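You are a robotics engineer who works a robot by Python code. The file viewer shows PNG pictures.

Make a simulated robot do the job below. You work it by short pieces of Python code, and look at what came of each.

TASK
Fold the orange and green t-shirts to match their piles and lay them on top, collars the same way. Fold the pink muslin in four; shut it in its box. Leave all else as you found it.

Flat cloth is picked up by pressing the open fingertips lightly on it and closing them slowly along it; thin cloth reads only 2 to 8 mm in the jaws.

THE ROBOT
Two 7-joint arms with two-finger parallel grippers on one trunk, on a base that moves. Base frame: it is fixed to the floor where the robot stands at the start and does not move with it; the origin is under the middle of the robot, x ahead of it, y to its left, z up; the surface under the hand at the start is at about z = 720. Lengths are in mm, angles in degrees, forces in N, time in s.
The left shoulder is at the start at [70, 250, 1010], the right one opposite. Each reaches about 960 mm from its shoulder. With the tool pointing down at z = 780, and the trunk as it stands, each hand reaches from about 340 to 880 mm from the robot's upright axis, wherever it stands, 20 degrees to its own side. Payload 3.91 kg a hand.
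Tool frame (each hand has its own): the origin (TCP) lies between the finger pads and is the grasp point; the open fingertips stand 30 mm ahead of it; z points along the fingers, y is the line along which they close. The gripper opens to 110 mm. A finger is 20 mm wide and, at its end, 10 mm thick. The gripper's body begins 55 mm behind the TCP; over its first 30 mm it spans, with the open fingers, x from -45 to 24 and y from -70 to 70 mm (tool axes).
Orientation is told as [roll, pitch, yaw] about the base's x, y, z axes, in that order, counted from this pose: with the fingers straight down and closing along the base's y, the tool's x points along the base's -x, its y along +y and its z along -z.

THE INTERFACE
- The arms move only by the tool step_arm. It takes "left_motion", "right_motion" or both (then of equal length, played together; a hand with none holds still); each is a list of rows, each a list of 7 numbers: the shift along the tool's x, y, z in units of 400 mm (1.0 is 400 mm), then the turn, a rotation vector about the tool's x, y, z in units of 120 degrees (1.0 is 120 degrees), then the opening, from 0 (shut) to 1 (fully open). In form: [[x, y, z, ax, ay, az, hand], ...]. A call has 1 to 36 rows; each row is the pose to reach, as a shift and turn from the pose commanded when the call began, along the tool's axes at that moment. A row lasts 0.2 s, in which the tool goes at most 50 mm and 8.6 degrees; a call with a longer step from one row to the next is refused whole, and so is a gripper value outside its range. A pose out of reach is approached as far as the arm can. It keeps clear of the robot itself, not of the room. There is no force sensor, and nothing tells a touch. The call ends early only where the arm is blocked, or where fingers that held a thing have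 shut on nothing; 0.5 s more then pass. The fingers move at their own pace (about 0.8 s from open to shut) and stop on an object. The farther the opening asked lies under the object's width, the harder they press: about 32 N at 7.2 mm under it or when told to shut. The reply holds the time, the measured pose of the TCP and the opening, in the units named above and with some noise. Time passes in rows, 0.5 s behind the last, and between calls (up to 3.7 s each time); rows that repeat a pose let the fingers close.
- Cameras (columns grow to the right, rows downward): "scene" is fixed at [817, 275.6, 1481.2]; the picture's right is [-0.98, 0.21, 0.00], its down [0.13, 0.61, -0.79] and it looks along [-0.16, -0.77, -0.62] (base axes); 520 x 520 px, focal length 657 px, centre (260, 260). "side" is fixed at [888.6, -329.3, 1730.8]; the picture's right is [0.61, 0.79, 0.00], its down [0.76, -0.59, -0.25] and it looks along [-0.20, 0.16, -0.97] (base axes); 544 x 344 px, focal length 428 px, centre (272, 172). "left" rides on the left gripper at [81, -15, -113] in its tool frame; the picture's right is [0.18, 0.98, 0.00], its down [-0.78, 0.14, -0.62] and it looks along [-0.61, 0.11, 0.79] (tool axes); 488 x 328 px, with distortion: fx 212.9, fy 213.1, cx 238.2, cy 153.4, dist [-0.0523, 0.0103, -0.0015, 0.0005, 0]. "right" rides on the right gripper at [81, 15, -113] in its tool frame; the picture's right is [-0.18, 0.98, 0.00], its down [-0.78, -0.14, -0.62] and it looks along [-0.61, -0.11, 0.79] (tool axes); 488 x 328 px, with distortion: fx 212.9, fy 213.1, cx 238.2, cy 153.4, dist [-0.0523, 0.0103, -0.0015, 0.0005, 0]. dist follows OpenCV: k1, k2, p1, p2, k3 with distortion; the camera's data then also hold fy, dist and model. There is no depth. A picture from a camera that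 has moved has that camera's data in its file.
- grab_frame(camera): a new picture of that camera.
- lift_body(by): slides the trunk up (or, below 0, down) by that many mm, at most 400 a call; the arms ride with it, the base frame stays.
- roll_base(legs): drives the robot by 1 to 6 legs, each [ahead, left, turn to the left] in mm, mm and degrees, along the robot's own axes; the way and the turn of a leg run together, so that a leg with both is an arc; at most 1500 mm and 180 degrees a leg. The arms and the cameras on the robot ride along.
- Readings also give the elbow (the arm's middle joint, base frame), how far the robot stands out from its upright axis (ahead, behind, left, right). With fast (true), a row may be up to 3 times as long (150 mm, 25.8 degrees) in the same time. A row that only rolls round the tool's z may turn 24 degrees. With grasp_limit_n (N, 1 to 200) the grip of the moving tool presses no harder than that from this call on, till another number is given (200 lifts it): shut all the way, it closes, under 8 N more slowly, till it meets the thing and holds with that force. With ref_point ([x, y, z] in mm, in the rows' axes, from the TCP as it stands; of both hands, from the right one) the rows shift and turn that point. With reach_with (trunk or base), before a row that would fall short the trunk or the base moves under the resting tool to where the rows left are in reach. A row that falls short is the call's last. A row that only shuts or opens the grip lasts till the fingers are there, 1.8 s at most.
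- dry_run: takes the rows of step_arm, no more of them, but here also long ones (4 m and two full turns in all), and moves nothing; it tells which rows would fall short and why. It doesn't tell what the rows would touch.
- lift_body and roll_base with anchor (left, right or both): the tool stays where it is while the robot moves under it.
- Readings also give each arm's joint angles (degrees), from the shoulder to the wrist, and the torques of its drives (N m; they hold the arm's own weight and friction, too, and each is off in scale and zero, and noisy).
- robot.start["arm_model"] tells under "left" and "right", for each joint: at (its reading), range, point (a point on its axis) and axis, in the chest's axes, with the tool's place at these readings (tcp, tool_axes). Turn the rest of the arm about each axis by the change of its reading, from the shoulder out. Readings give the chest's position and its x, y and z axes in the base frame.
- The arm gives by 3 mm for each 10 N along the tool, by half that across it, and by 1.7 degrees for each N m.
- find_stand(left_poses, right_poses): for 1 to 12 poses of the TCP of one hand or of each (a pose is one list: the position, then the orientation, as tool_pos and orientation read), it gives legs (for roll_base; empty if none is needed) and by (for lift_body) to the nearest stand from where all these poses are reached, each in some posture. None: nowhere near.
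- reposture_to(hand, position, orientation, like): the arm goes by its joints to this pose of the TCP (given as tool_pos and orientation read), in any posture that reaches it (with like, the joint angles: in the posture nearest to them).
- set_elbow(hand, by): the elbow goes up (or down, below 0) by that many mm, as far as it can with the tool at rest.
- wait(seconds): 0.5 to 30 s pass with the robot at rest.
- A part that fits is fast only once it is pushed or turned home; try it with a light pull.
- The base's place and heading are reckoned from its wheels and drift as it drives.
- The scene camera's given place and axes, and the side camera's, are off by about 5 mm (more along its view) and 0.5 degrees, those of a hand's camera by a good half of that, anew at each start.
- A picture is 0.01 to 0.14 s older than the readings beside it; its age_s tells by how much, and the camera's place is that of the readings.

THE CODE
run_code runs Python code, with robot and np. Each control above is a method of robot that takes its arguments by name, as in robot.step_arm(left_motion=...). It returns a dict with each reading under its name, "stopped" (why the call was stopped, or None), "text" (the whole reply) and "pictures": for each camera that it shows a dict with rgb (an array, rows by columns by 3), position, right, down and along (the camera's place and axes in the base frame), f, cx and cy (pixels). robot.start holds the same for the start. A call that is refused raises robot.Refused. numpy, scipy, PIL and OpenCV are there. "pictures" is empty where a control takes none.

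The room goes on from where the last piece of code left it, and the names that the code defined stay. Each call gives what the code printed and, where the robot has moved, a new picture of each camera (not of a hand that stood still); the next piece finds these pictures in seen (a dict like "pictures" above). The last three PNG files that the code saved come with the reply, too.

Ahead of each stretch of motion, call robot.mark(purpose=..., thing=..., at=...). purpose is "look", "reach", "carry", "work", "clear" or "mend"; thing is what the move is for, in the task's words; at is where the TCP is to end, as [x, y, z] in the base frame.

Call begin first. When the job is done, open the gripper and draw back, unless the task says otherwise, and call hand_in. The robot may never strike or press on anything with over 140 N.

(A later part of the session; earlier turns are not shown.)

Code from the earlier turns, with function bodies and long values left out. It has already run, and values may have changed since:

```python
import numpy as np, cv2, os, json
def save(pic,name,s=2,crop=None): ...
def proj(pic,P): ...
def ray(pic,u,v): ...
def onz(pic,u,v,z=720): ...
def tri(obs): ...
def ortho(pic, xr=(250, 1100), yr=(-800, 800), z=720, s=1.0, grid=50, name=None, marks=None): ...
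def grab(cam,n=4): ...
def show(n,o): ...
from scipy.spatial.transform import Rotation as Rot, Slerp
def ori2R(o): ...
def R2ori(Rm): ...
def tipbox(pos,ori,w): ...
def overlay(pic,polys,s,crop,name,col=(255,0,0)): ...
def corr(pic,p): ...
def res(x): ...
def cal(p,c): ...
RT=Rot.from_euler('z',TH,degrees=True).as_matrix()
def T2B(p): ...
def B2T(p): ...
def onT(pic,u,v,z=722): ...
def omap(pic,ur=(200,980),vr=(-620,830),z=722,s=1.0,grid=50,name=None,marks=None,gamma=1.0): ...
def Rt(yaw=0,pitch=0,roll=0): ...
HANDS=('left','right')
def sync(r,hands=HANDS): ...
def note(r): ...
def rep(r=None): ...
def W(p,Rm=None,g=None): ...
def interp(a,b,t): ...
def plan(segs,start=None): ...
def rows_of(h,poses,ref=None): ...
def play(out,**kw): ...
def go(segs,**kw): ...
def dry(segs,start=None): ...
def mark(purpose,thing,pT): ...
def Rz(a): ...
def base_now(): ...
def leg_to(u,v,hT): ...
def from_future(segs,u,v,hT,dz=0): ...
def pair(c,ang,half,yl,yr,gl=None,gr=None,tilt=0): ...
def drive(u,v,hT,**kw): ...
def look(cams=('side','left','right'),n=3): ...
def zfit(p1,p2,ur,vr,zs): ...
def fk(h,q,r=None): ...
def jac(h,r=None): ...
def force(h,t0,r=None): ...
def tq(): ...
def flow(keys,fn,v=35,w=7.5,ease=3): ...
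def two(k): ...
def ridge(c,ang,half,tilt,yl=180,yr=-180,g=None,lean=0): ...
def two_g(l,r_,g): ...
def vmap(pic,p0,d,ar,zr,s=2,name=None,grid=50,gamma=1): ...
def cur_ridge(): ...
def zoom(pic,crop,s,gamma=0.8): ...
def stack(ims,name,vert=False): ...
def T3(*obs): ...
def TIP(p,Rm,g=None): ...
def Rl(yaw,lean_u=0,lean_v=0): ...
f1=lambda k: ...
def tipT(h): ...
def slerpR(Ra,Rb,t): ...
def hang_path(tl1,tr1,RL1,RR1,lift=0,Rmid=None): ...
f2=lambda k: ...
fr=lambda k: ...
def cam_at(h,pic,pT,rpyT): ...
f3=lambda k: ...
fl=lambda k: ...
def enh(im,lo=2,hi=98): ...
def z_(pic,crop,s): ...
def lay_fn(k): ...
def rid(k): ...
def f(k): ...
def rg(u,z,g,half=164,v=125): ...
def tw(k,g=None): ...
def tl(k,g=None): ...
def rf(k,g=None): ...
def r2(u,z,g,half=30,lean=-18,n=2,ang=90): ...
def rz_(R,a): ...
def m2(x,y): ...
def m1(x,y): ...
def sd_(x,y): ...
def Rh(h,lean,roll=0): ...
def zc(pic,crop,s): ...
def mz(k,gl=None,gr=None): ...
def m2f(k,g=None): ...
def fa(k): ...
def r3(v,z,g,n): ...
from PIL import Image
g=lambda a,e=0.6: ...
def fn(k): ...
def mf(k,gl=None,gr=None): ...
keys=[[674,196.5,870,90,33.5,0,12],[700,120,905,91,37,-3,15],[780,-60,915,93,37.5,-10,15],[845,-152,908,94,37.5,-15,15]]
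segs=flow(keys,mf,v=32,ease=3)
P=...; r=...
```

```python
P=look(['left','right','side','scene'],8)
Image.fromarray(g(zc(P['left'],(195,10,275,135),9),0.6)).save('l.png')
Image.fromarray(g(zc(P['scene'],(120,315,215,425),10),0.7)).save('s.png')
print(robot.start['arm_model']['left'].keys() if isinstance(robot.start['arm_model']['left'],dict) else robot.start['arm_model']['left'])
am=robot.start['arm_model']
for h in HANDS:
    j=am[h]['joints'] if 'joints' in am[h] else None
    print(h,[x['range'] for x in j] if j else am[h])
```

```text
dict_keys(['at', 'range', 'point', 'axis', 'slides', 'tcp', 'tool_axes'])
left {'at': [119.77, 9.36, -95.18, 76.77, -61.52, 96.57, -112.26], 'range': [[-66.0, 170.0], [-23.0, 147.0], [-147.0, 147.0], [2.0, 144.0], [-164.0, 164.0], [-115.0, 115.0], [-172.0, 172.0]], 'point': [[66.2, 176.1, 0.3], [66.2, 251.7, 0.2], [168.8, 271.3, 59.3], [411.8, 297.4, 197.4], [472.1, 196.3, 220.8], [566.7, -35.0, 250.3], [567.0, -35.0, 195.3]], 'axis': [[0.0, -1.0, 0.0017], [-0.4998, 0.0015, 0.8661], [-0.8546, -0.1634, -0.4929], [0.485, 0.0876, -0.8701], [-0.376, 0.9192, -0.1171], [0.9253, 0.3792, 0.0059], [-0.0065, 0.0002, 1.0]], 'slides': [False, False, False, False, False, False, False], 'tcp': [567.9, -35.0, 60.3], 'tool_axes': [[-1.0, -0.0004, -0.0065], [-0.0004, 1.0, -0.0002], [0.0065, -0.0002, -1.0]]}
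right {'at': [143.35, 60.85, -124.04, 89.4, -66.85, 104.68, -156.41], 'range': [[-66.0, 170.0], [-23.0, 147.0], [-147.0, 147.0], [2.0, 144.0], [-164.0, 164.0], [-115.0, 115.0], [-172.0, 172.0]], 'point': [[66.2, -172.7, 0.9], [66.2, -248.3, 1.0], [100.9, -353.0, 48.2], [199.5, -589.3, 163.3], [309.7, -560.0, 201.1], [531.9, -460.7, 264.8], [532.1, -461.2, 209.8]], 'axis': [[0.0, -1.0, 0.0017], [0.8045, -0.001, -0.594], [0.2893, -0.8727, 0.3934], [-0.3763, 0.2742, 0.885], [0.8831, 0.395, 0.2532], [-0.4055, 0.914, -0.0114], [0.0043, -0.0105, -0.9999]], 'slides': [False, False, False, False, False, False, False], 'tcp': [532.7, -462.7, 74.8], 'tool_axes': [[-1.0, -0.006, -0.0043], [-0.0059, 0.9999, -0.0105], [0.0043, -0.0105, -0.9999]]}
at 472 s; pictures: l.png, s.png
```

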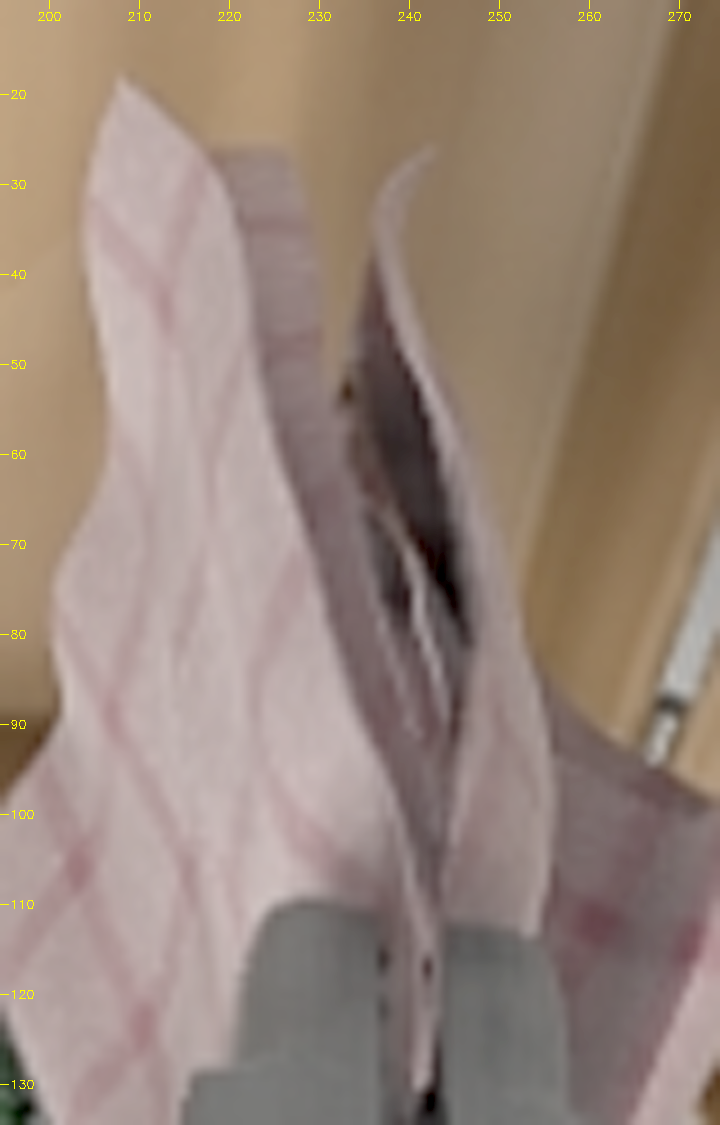

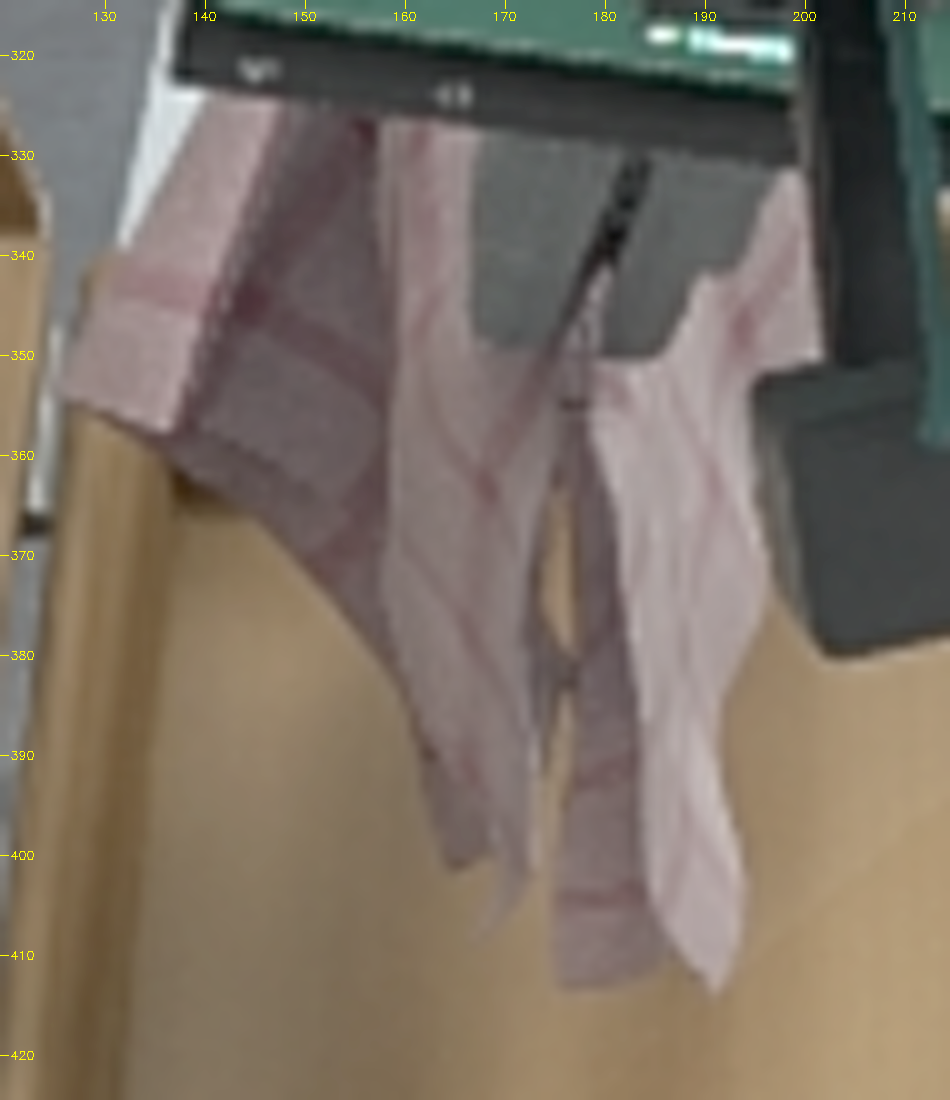

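```python
keys=[[845,-152,908,94,37.5,-15,15],[740,-90,925,92,37,-6,15],[640,-20,935,90,36,0,15]]
segs=flow(keys,mf,v=36,ease=2)
r=dry(segs)
ok='every row' in r['text']
def sh(du,dz): return mf([640+du,-20,935+dz,90,36,0,15])|{'v':140,'w':25,'n':1}
shake=[sh(20,45),sh(-25,-45),sh(25,45),sh(-25,-45),sh(25,45),sh(-20,-40),sh(0,0),sh(0,0),sh(0,0),sh(0,0)]
r=dry(segs+shake)
if ok and 'every row' in r['text']:
    mark('mend','pink muslin',[640,-20,970])
    r=go(segs+shake,fast=True)
```

```text
9 rows: every row is in reach
19 rows: every row is in reach
left T [640.1  25.3 963.1] rpy [ -0.  -19.9 -90. ] w 2.8 err [ 0.1 -0.9 -0.1] q [123, 19, -110, 100, -53, 59, 159] elb [ 505.  430. 1212.]
right T [639.4 -67.2 977.9] rpy [  0.1  19.9 -89.9] w 2.1 err [-0.6 -1.  -0.3] q [102, 45, -82, 109, -68, 84, -24] elb [ 468. -452. 1074.]
 t 476.8 stopped None base [119.7, 43.6, -11.7] chest z 1007.7
at 477 s; pictures: scene, right, left, side
```

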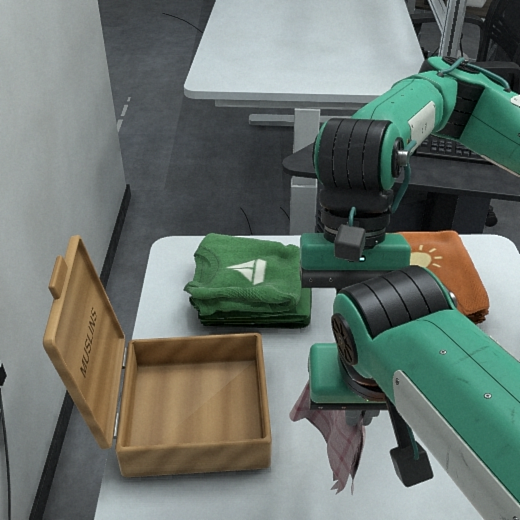

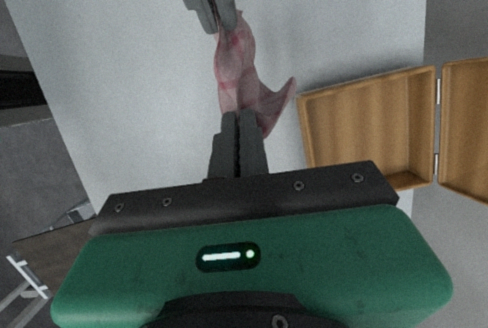

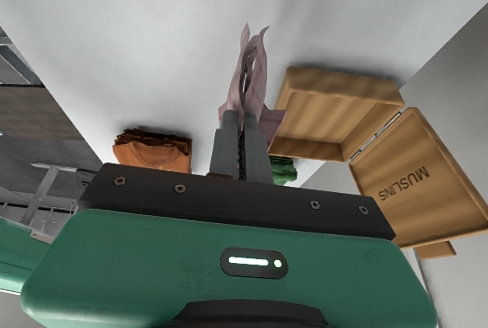

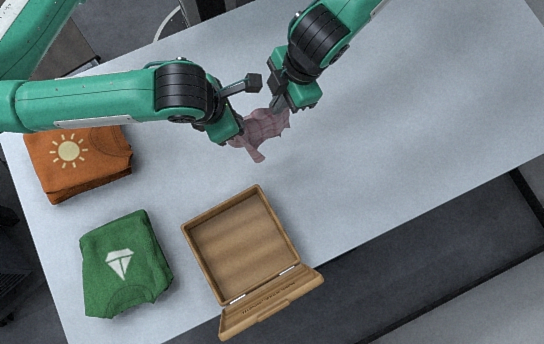

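```python
P=look(['left','right','side','scene'],4)
Image.fromarray(np.hstack([g(zc(P['left'],(190,0,310,150),6),0.7),g(zc(P['right'],(190,0,310,150),6),0.8)])).save('l.png')
c=proj(P['side'],T2B([640,-20,880])).astype(int); print(c)
Image.fromarray(zc(P['side'],(c[0]-70,c[1]-60,c[0]+70,c[1]+70),6)).save('m.png')
c=proj(P['scene'],T2B([640,-20,880])).astype(int); print(c)
Image.fromarray(zc(P['scene'],(c[0]-90,c[1]-90,c[0]+90,min(520,c[1]+90)),5)).save('s.png')
```

```text
[262 126]
[346 424]
at 479 s; pictures: l.png, m.png, s.png
```

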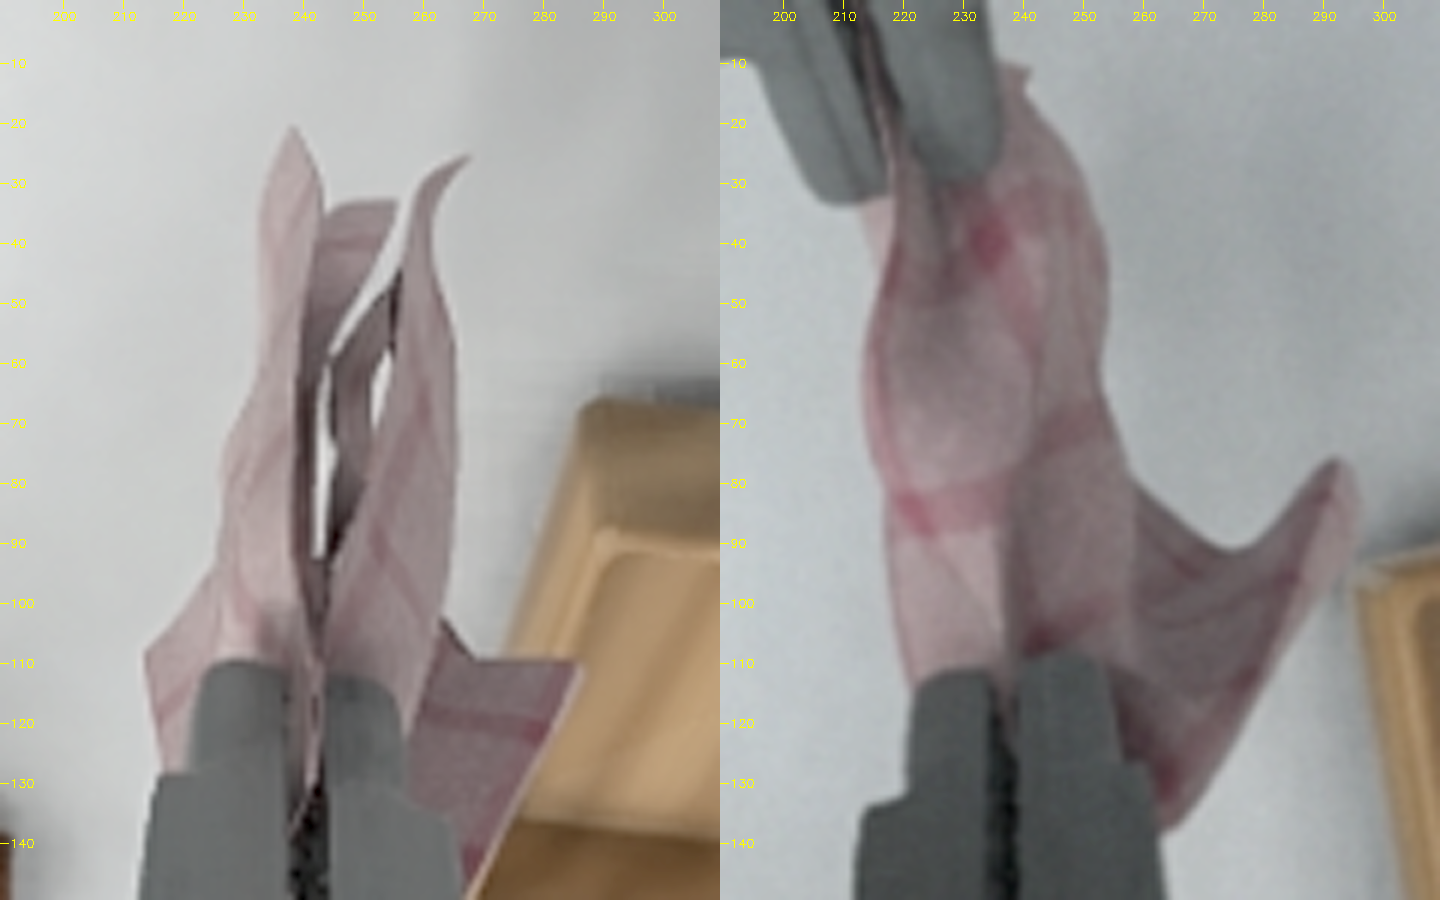

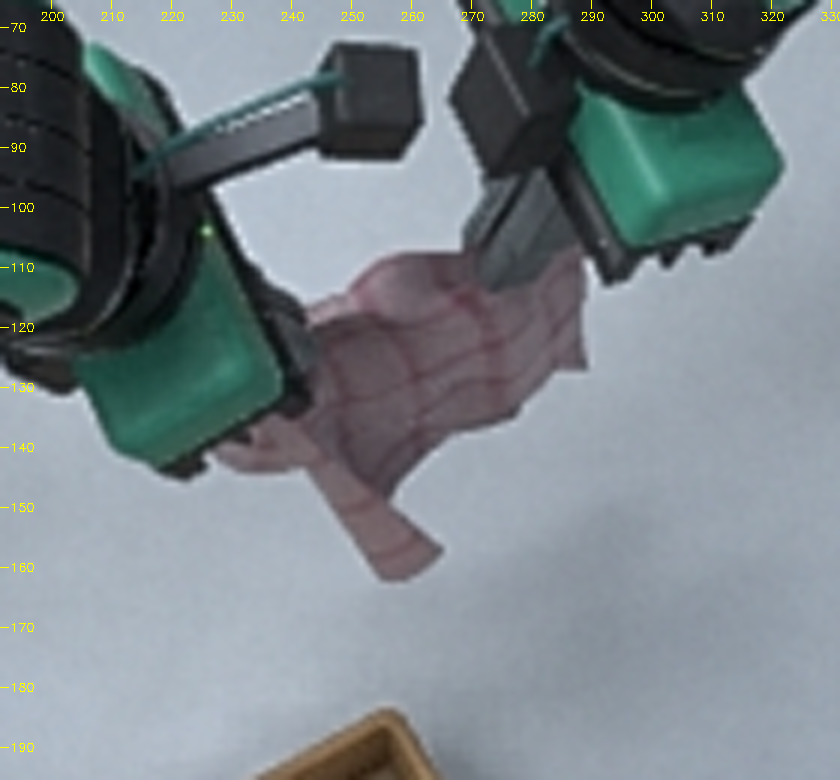

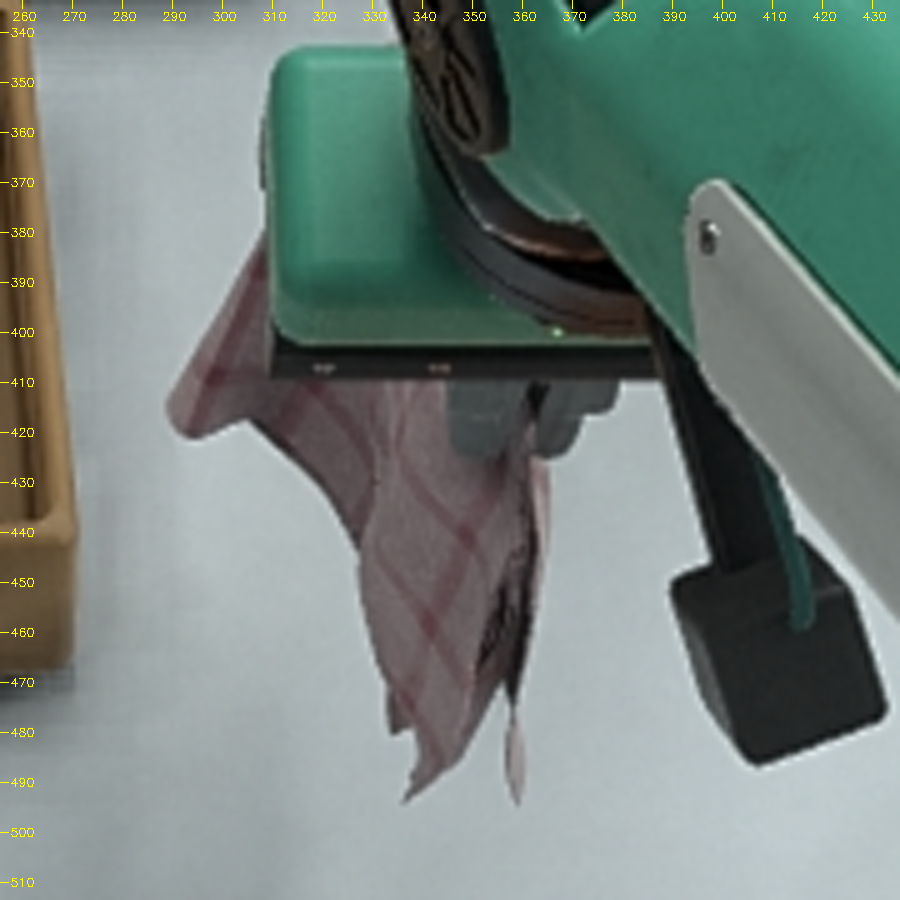

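```python
keys=[[640,-20,935,90,36,0,15],[770,75,900,90,37,-8,15],[850,110,858,90,37.5,-15,15],[835,110,822,90,37.5,-18,15],[780,110,795,90,37.5,-22,14],[725,110,762,90,37.5,-27,13],[690,110,738,90,37.5,-30,12]]
segs=flow(keys[:3],mf,v=36,ease=2)+flow(keys[2:],mf,v=18,ease=2)
r=dry(segs)
if 'every row' in r['text']:
    mark('mend','pink muslin',[675,110,768])
    r=go(segs)
```

```text
25 rows: every row is in reach
left T [675.2 157.4 762.1] rpy [  31.5  -17.4 -100.5] w 2.8 err [-0.7 -0.3 -0.3] q [86, 42, -99, 119, -127, 56, 173] elb [486. 574. 981.]
right T [670.   62.7 772.5] rpy [ 31.4  17.2 -79.8] w 2.1 err [ 0.1  0.4 -0.3] q [88, 30, -100, 116, -128, 61, 2] elb [ 536. -366.  990.]
 t 485.2 stopped None base [119.7, 43.6, -11.7] chest z 1008.7
at 485 s; pictures: scene, right, left, side
```

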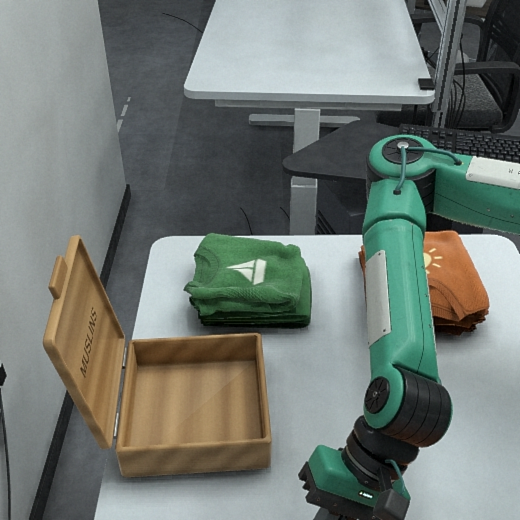

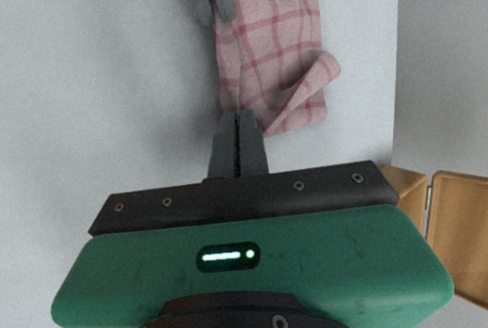

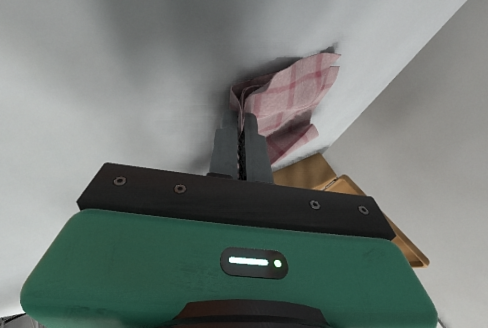

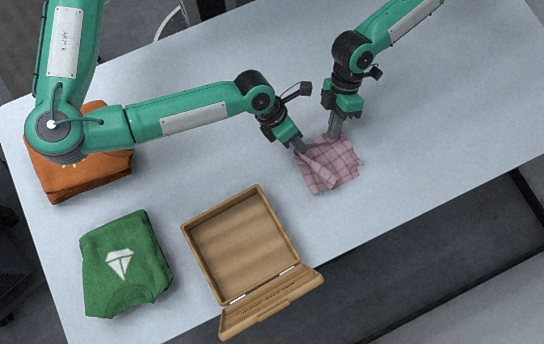

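```python
P=look(['left','right','side'],5)
Image.fromarray(np.vstack([g(np.array(Image.fromarray(P[h]['rgb'][:200,100:]).resize((1164,600),Image.LANCZOS)),0.7) for h in ('left','right')])).save('l.png')
Image.fromarray(omap(P['side'],(640,860),(0,220),z=725,s=4.0)).save('m.png')
```

```text
at 485 s; pictures: l.png, m.png
```

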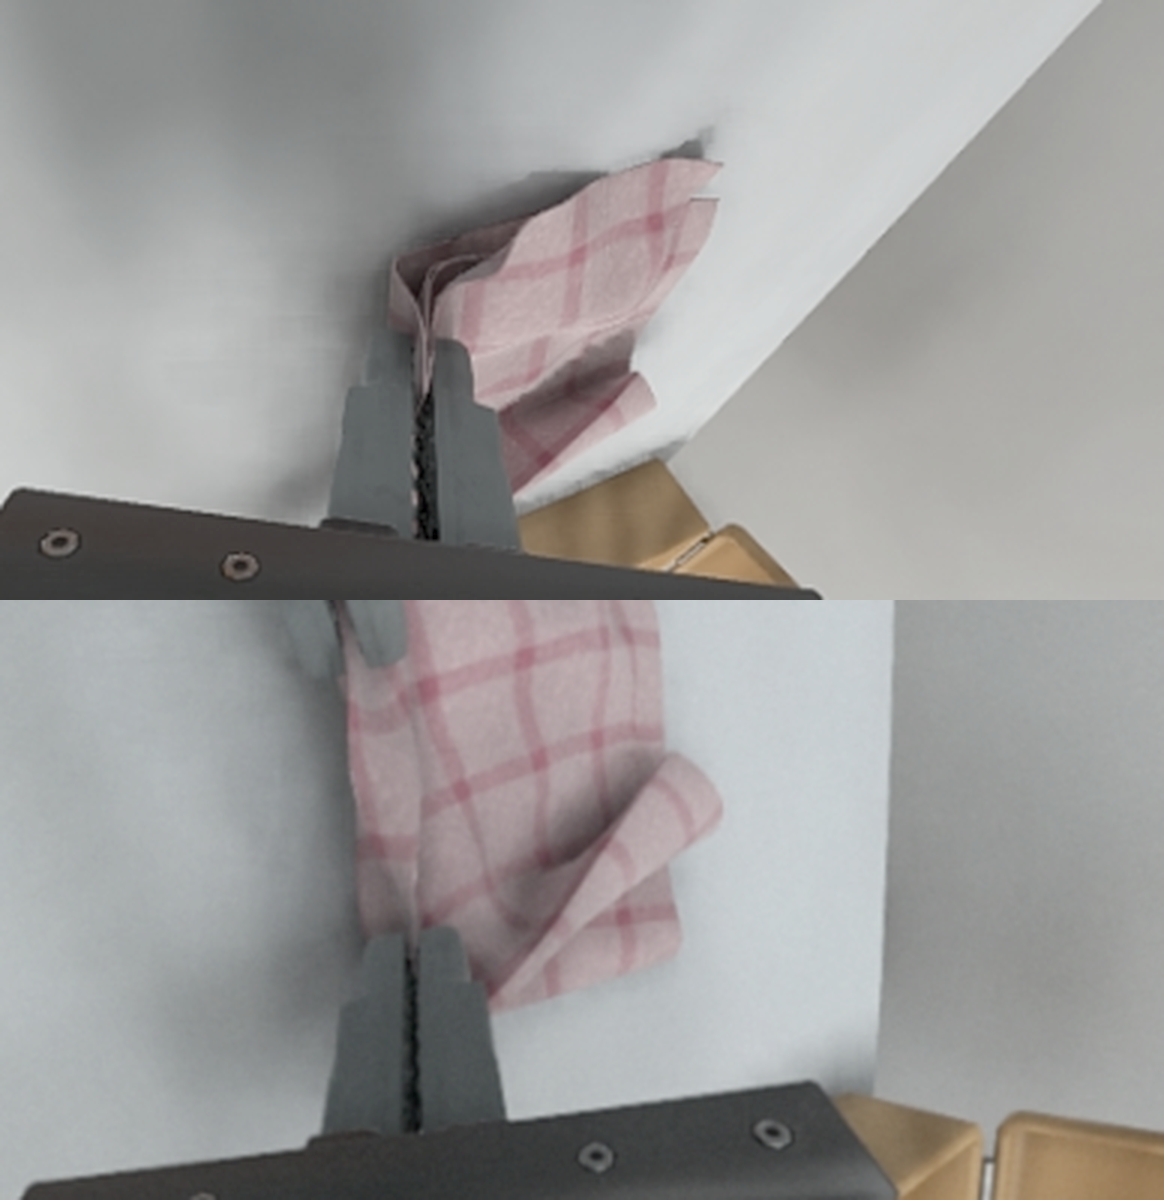

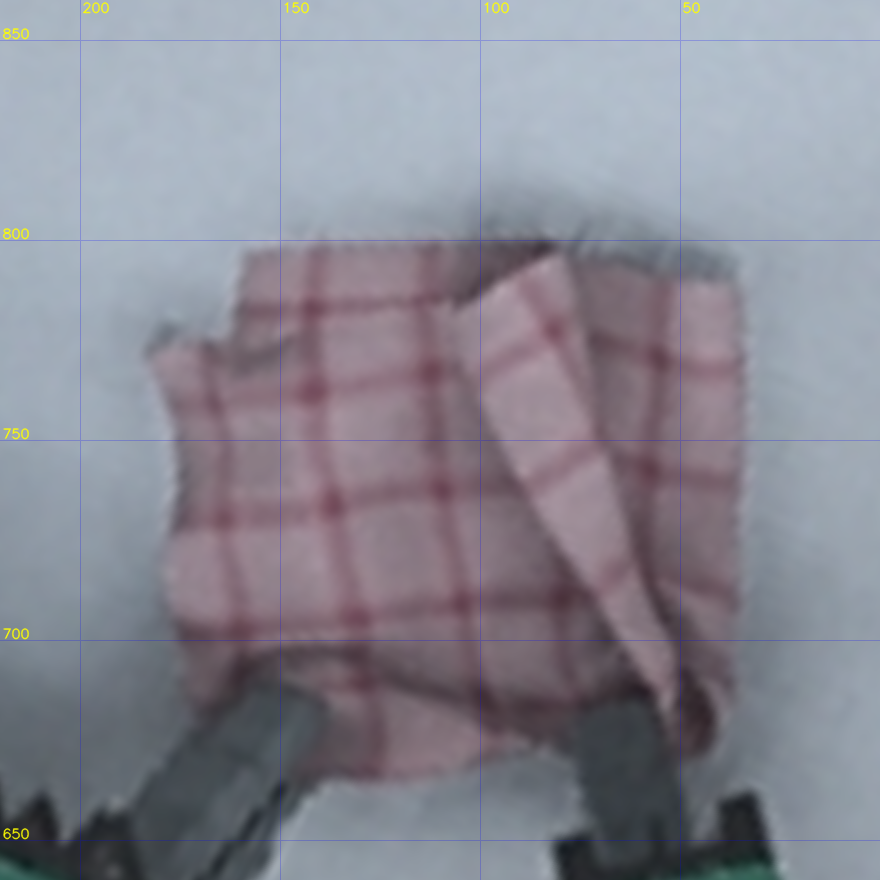

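```python
k0=np.array([690,110,738,90,37.5,-30,12.])
segs=[mf([687,110,738,90,37.5,-30,12],12,12)|{'n':1},mf([681,110,739,90,37.5,-28,12],26,26)|{'n':2},mf([672,110,750,90,39,-24,12],34,34)|{'n':1}]
segs+=flow([[672,110,750,90,39,-24,12],[665,110,790,90,50,-15,15],[700,112,815,90,66,-8,15]],lambda k:mf(k,34,40),v=25,ease=2)
r=dry(segs)
if 'every row' in r['text']:
    mark('clear','pink muslin',[700,112,845])
    r=go(segs)
```

```text
10 rows: every row is in reach
left T [695.9 187.6 843.1] rpy [  8.5 -19.9 -93. ] w 33.8 err [-0.2 -0.7  0.2] q [90, 43, -88, 107, -87, 70, 152] elb [ 486.  576. 1011.]
right T [693.5  35.6 857.1] rpy [  8.5  19.8 -87.1] w 40.0 err [-0.5 -0.2 -0.7] q [95, 32, -92, 104, -87, 68, -19] elb [ 529. -375. 1036.]
 t 487.7 stopped None base [119.7, 43.6, -11.7] chest z 1007.6
at 488 s; pictures: scene, right, left, side
```

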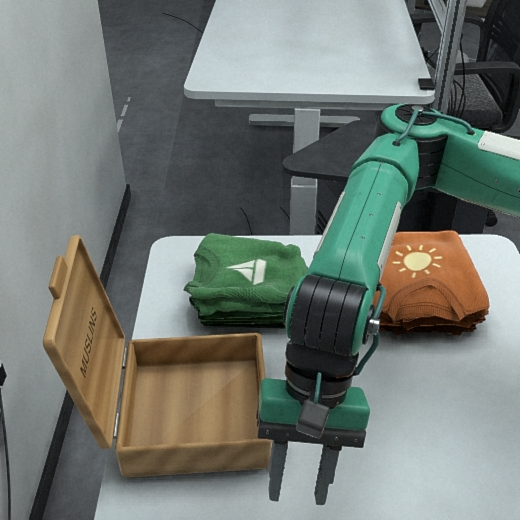

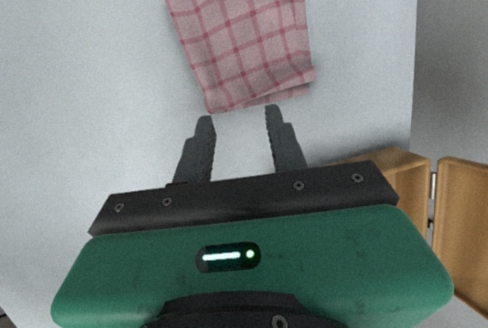

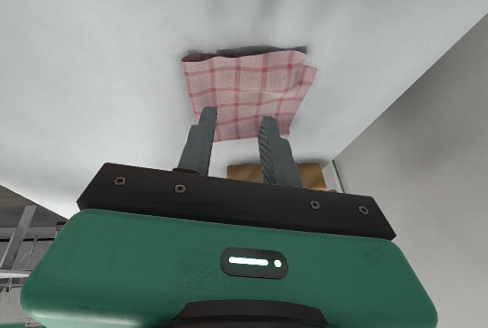

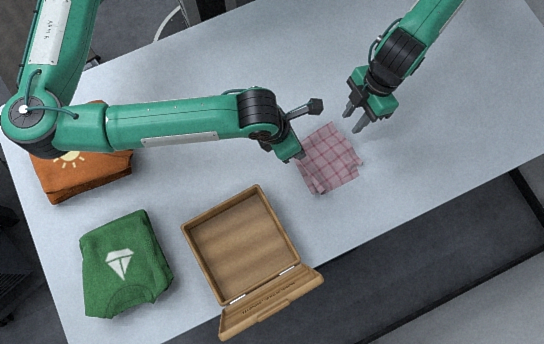

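```python
P=look(['left','right','side'],6)
Image.fromarray(np.vstack([g(np.array(Image.fromarray(P[h]['rgb'][:180,140:440]).resize((1050,630),Image.LANCZOS)),0.7) for h in ('left','right')])).save('l.png')
Image.fromarray(np.hstack([omap(P[c],(630,850),(0,220),z=725,s=3.0) for c in ('side','right')])).save('m.png')
```

```text
at 488 s; pictures: l.png, m.png
```

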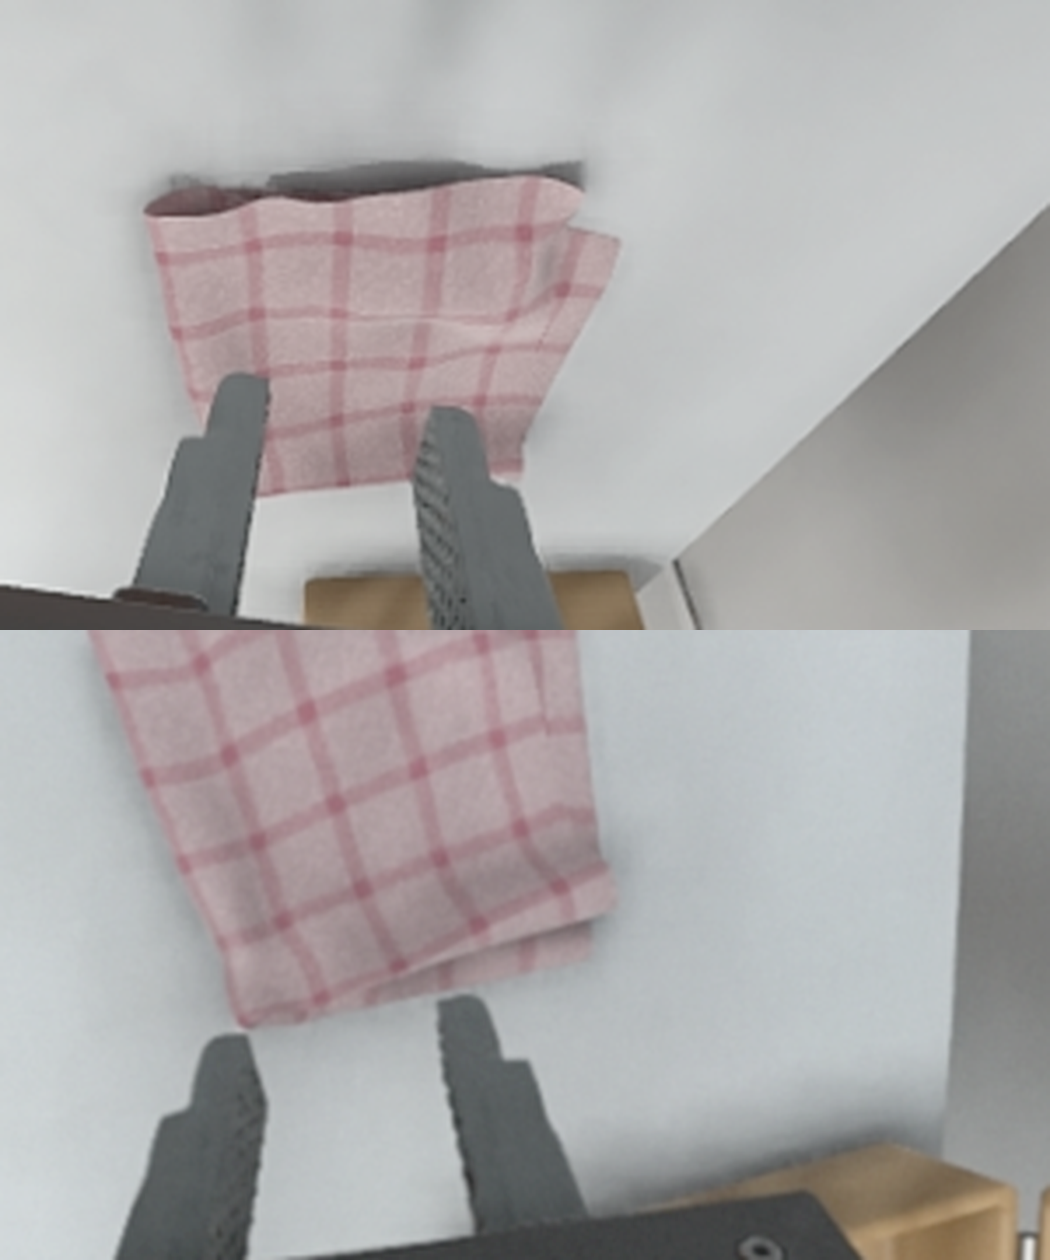

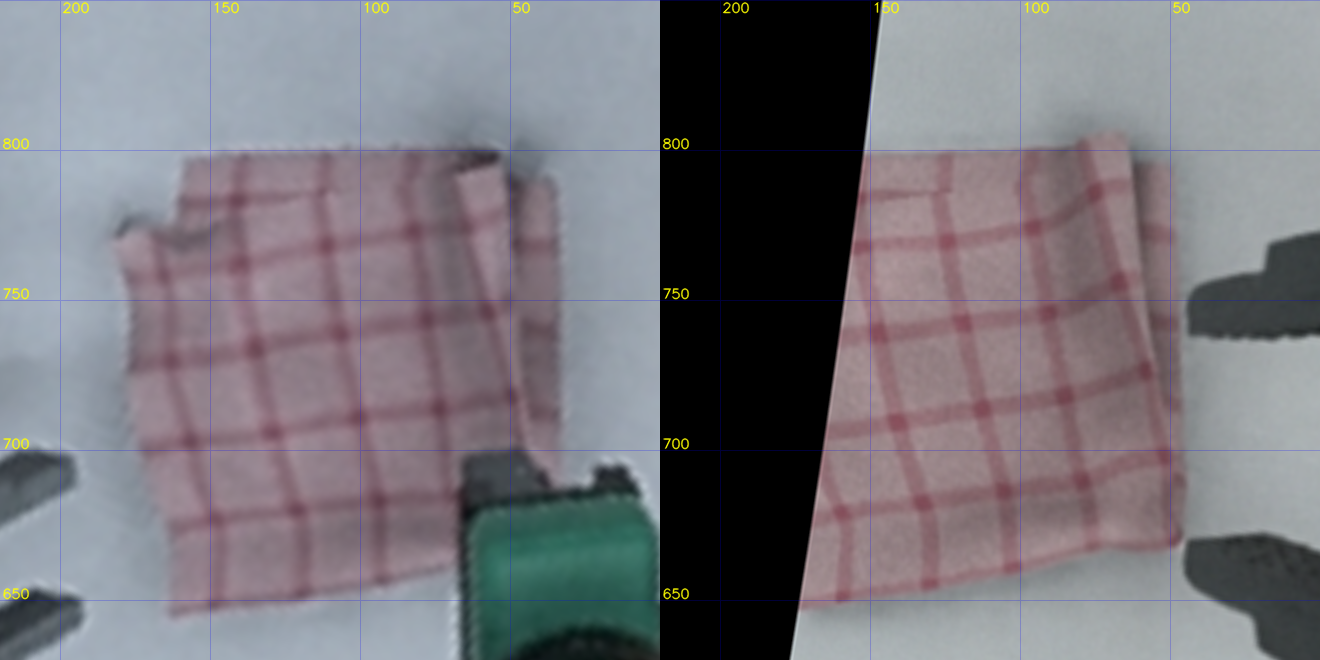

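```python
P=look(['left','right','side'],12)
Image.fromarray(g(zc(P['left'],(175,38,325,145),8),0.6)).save('l.png')
Image.fromarray(g(zc(P['right'],(160,0,325,120),7),0.8)).save('r.png')
Image.fromarray(g(zc(P['side'],(285,115,375,202),11),0.8)).save('m.png')
```

```text
at 488 s; pictures: l.png, r.png, m.png
```

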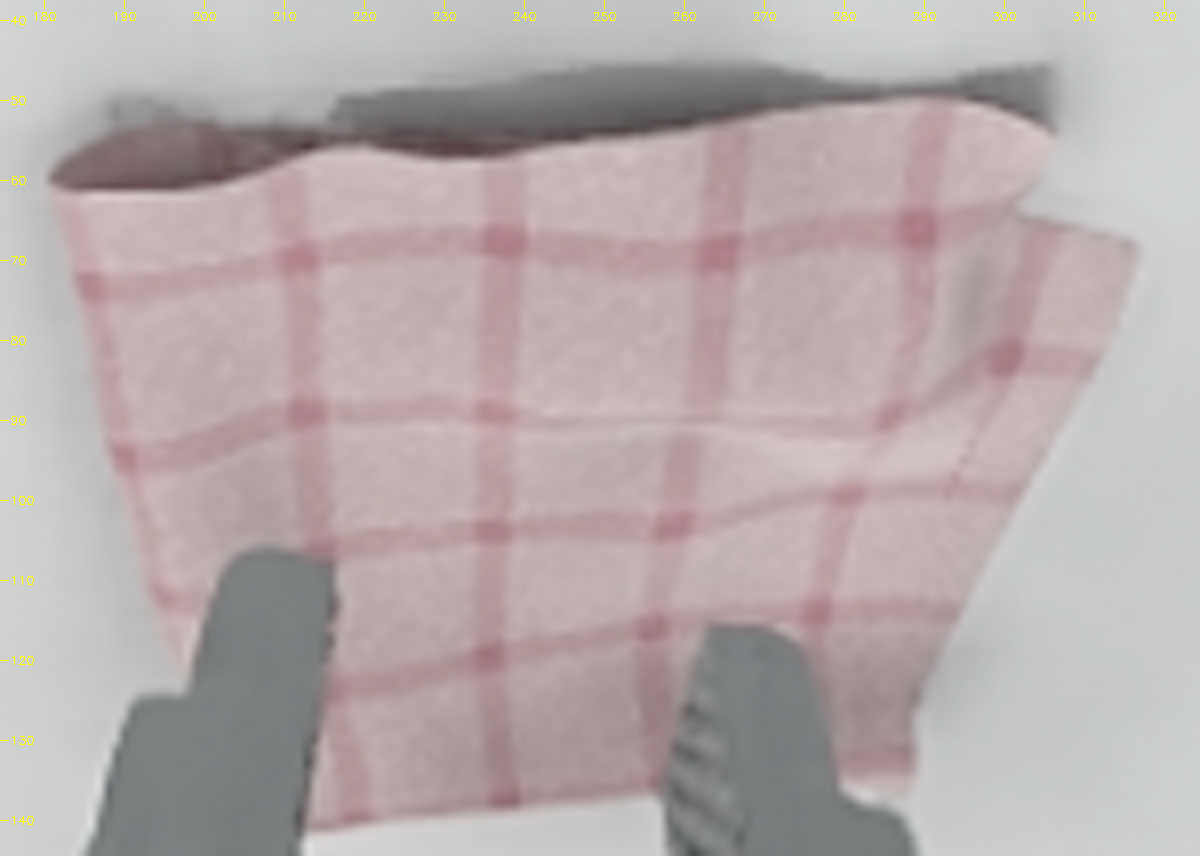

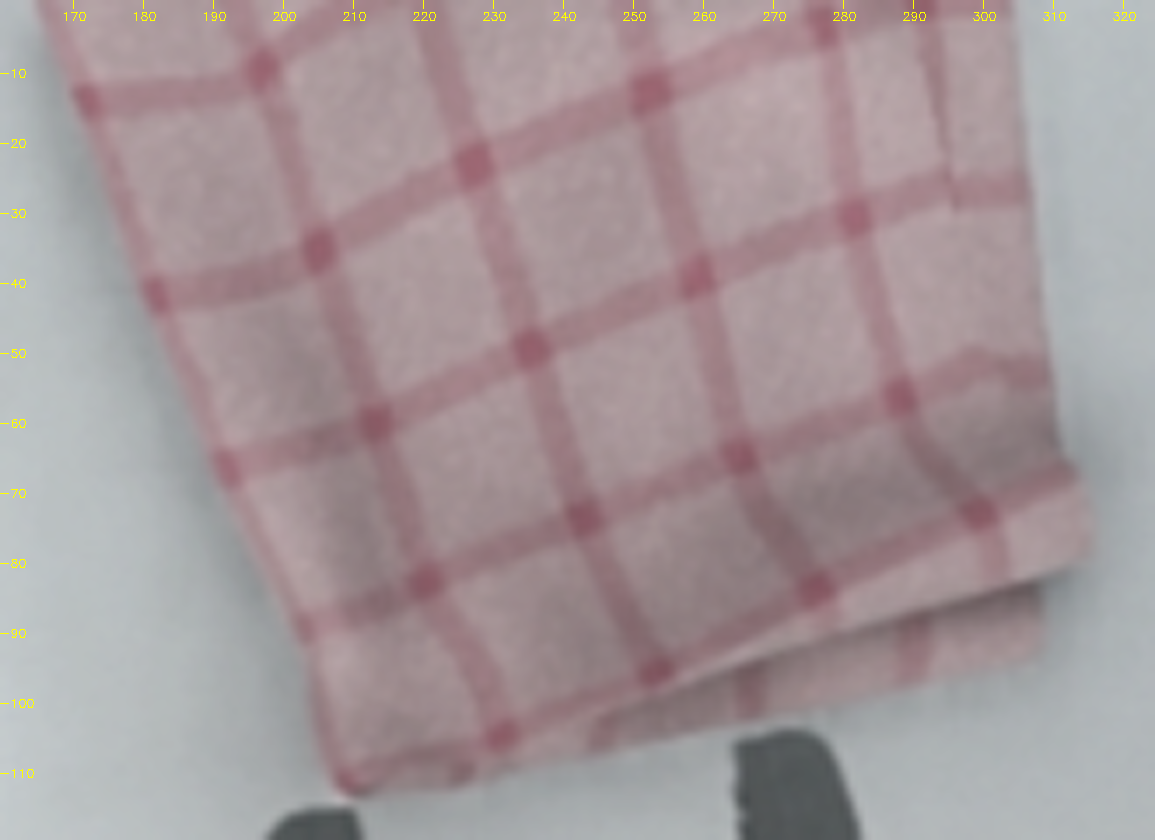

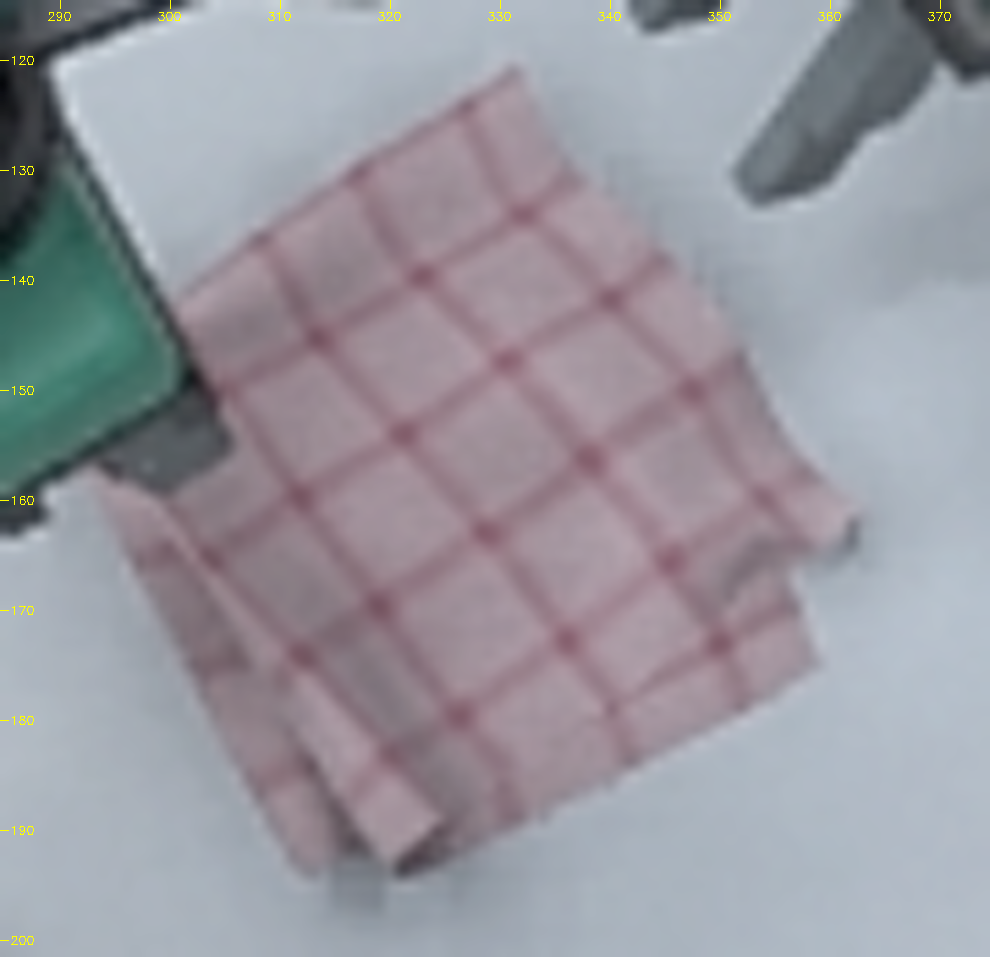

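```python
mk=[(652,158),(708,158),(652,60),(708,60)]
Image.fromarray(np.hstack([omap(P[c],(630,830),(20,220),z=729,s=3.0,marks=mk) for c in ('left','right')])).save('m.png')
print('ridge left end',T3((P['left'],181,60),(P['side'],331.5,120.5)))
print('1st stripe@ridge',T3((P['left'],186,73),(P['side'],327,124)))
print('2nd stripe@ridge',T3((P['left'],190,94.5),(P['right'],172,14),(P['side'],317.5,130)), T3((P['left'],190,94.5),(P['right'],172,14)))
print('A',T3((P['left'],306,54),(P['side'],362,162)),'B',T3((P['left'],316.5,68),(P['side'],358.5,175)))
print('flare top',T3((P['right'],300,73),(P['side'],320,185.5)))
Ps=look(['scene','side'],8)
Image.fromarray(np.hstack([omap(Ps[c],(700,990),(-300,-30),z=775,s=2.2) for c in ('scene','side')])).save('b.png')
```

```text
ridge left end (array([647.7, 163.2, 727. ]), array([2.3, 2.3]))
1st stripe@ridge (array([651.8, 148.7, 728.2]), array([2.8, 2.8]))
2nd stripe@ridge (array([656.9, 134.2, 745.8]), array([ 2.7, 17.5, 18.1])) (array([658.1, 148.3, 758.7]), array([1.9, 1.9]))
A (array([773.9, 182.4, 724.8]), array([3.1, 3.1])) B (array([798.1, 161.9, 717.1]), array([3.7, 3.7]))
flare top (array([782.3,  68.2, 729.2]), array([7.2, 7.2]))
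at 488 s; pictures: m.png, b.png
```

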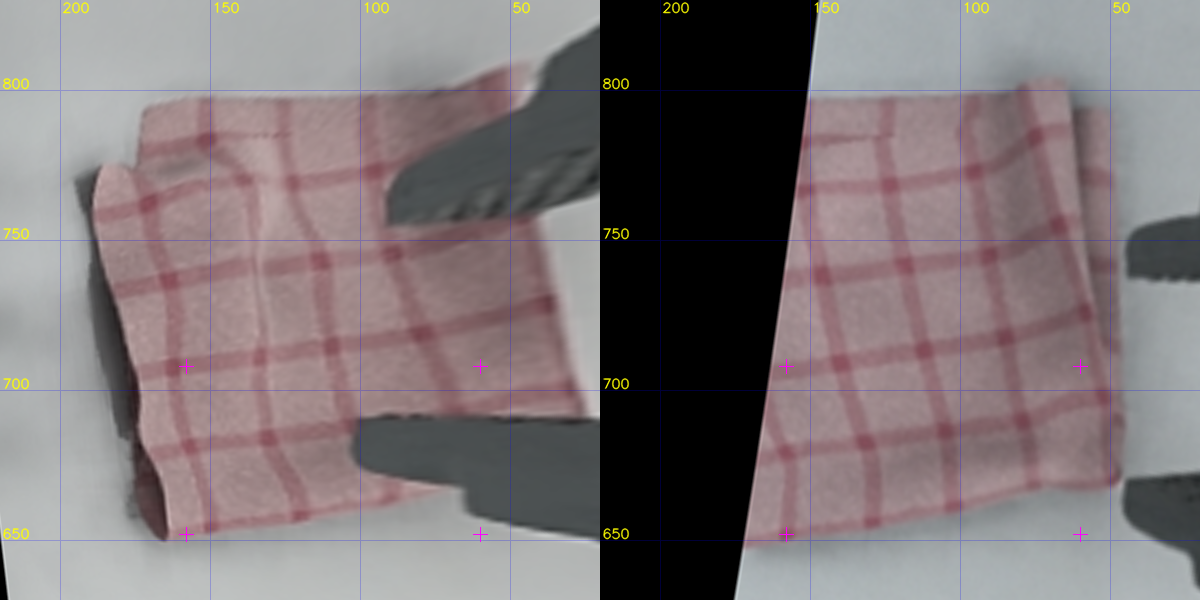

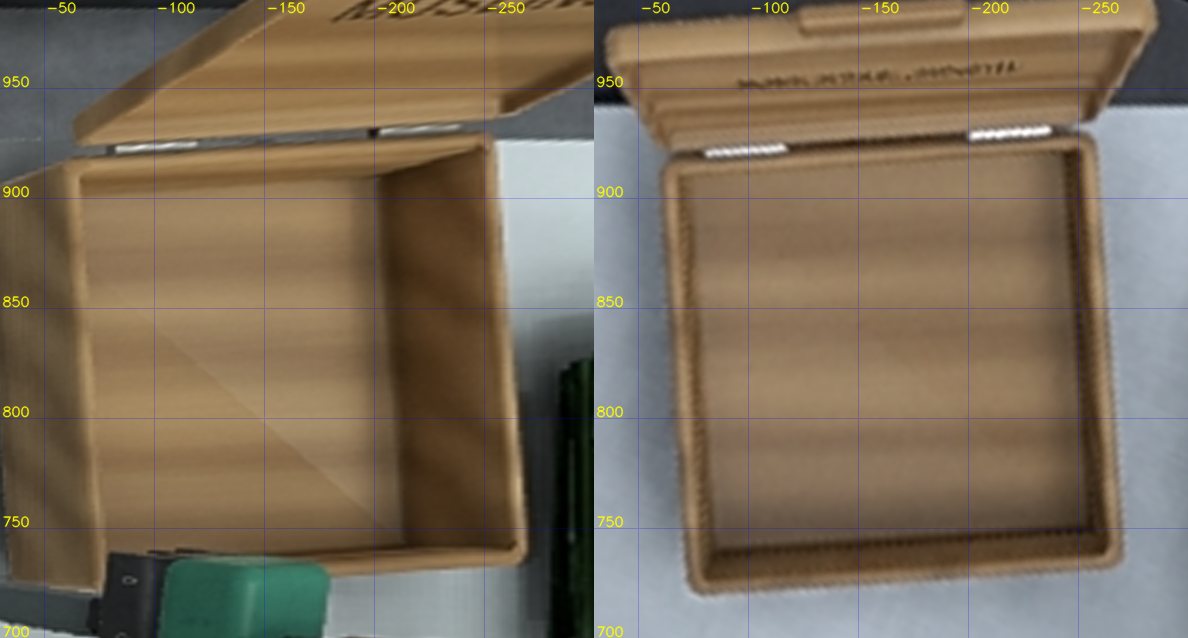

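```python
def nf(k,gl=None,gr=None):
    u,v,z,ang,half,tilt,lean,dz=k
    o=ridge([u,v,z],ang,half,tilt,180,-180,None,lean)
    return {'left':(o['left'][0],o['left'][1],gl),'right':(o['right'][0]+np.array([0,0,dz]),o['right'][1],gr)}
cur=[700,112,815,90,66,20,-8,15]
H=[681,108,742,92,49,13,0,0]
segs=flow([cur,[683,109,775,91.5,53,15,-1,4],H],lambda k:nf(k,58,58),v=25,ease=2)
Pz=lambda z:[681,108,z,92,49,13,0,0]
segs+=[nf(Pz(730),58,58)|{'n':1},nf(Pz(724),58,58)|{'n':1},nf(Pz(720),58,58)|{'n':2},nf(Pz(720),0,0)|{'n':12},nf(Pz(720),0,0)|{'n':2}]
up=[nf(Pz(728),0,0)|{'n':1},nf(Pz(750),0,0)|{'n':2}]
later=[nf([690,108,860,92,49,13,-5,0]),nf([790,-60,905,93,49,13,-15,0]),nf([892,-158,880,94,49,13,-30,0]),nf([892,-158,825,94,49,13,-30,0]),nf([850,-160,790,94,49,13,-20,0]),nf([800,-163,738,94,49,13,-3,0]),nf([775,-164,738,94,49,13,0,0],50,50),nf([780,-164,830,94,55,13,0,0])]
r=dry(segs+up+later)
if 'every row' in r['text']:
    mark('reach','pink muslin',[681,108,749])
    r=go(segs)
    mark('carry','pink muslin',[681,108,779])
    r=go(up)
    P=look(['left','right','side'],4)
    Image.fromarray(np.vstack([g(np.array(Image.fromarray(P[h]['rgb'][:170,130:430]).resize((1050,595),Image.LANCZOS)),0.7) for h in ('left','right')])).save('l.png')
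```

```text
50 rows: every row is in reach
left T [678.4 163.4 753.3] rpy [  0.2 -13.2 -88. ] w 5.8 err [-0.6 -0.3  4.1] q [85, 36, -94, 103, -91, 72, 158] elb [512. 538. 978.]
right T [682.9  52.5 754.2] rpy [  0.3  13.3 -87.8] w 5.1 err [-0.   0.2  5. ] q [88, 25, -98, 97, -88, 69, -21] elb [ 551. -334.  993.]
 t 499.7 stopped None base [119.7, 43.6, -11.7] chest z 1007.7
left T [678.1 163.8 779.5] rpy [ -0.1 -13.1 -87.9] w 3.5 err [-1.   0.   0.3] q [87, 36, -93, 104, -89, 74, 159] elb [513. 539. 994.]
right T [682.9  52.5 778.8] rpy [ -0.1  13.2 -87.9] w 2.5 err [-0.   0.2 -0.4] q [90, 26, -96, 98, -86, 71, -21] elb [ 550. -335. 1007.]
 t 500.9 stopped None base [119.7, 43.6, -11.7] chest z 1010.1
at 501 s; pictures: scene, right, left, side, l.png
```

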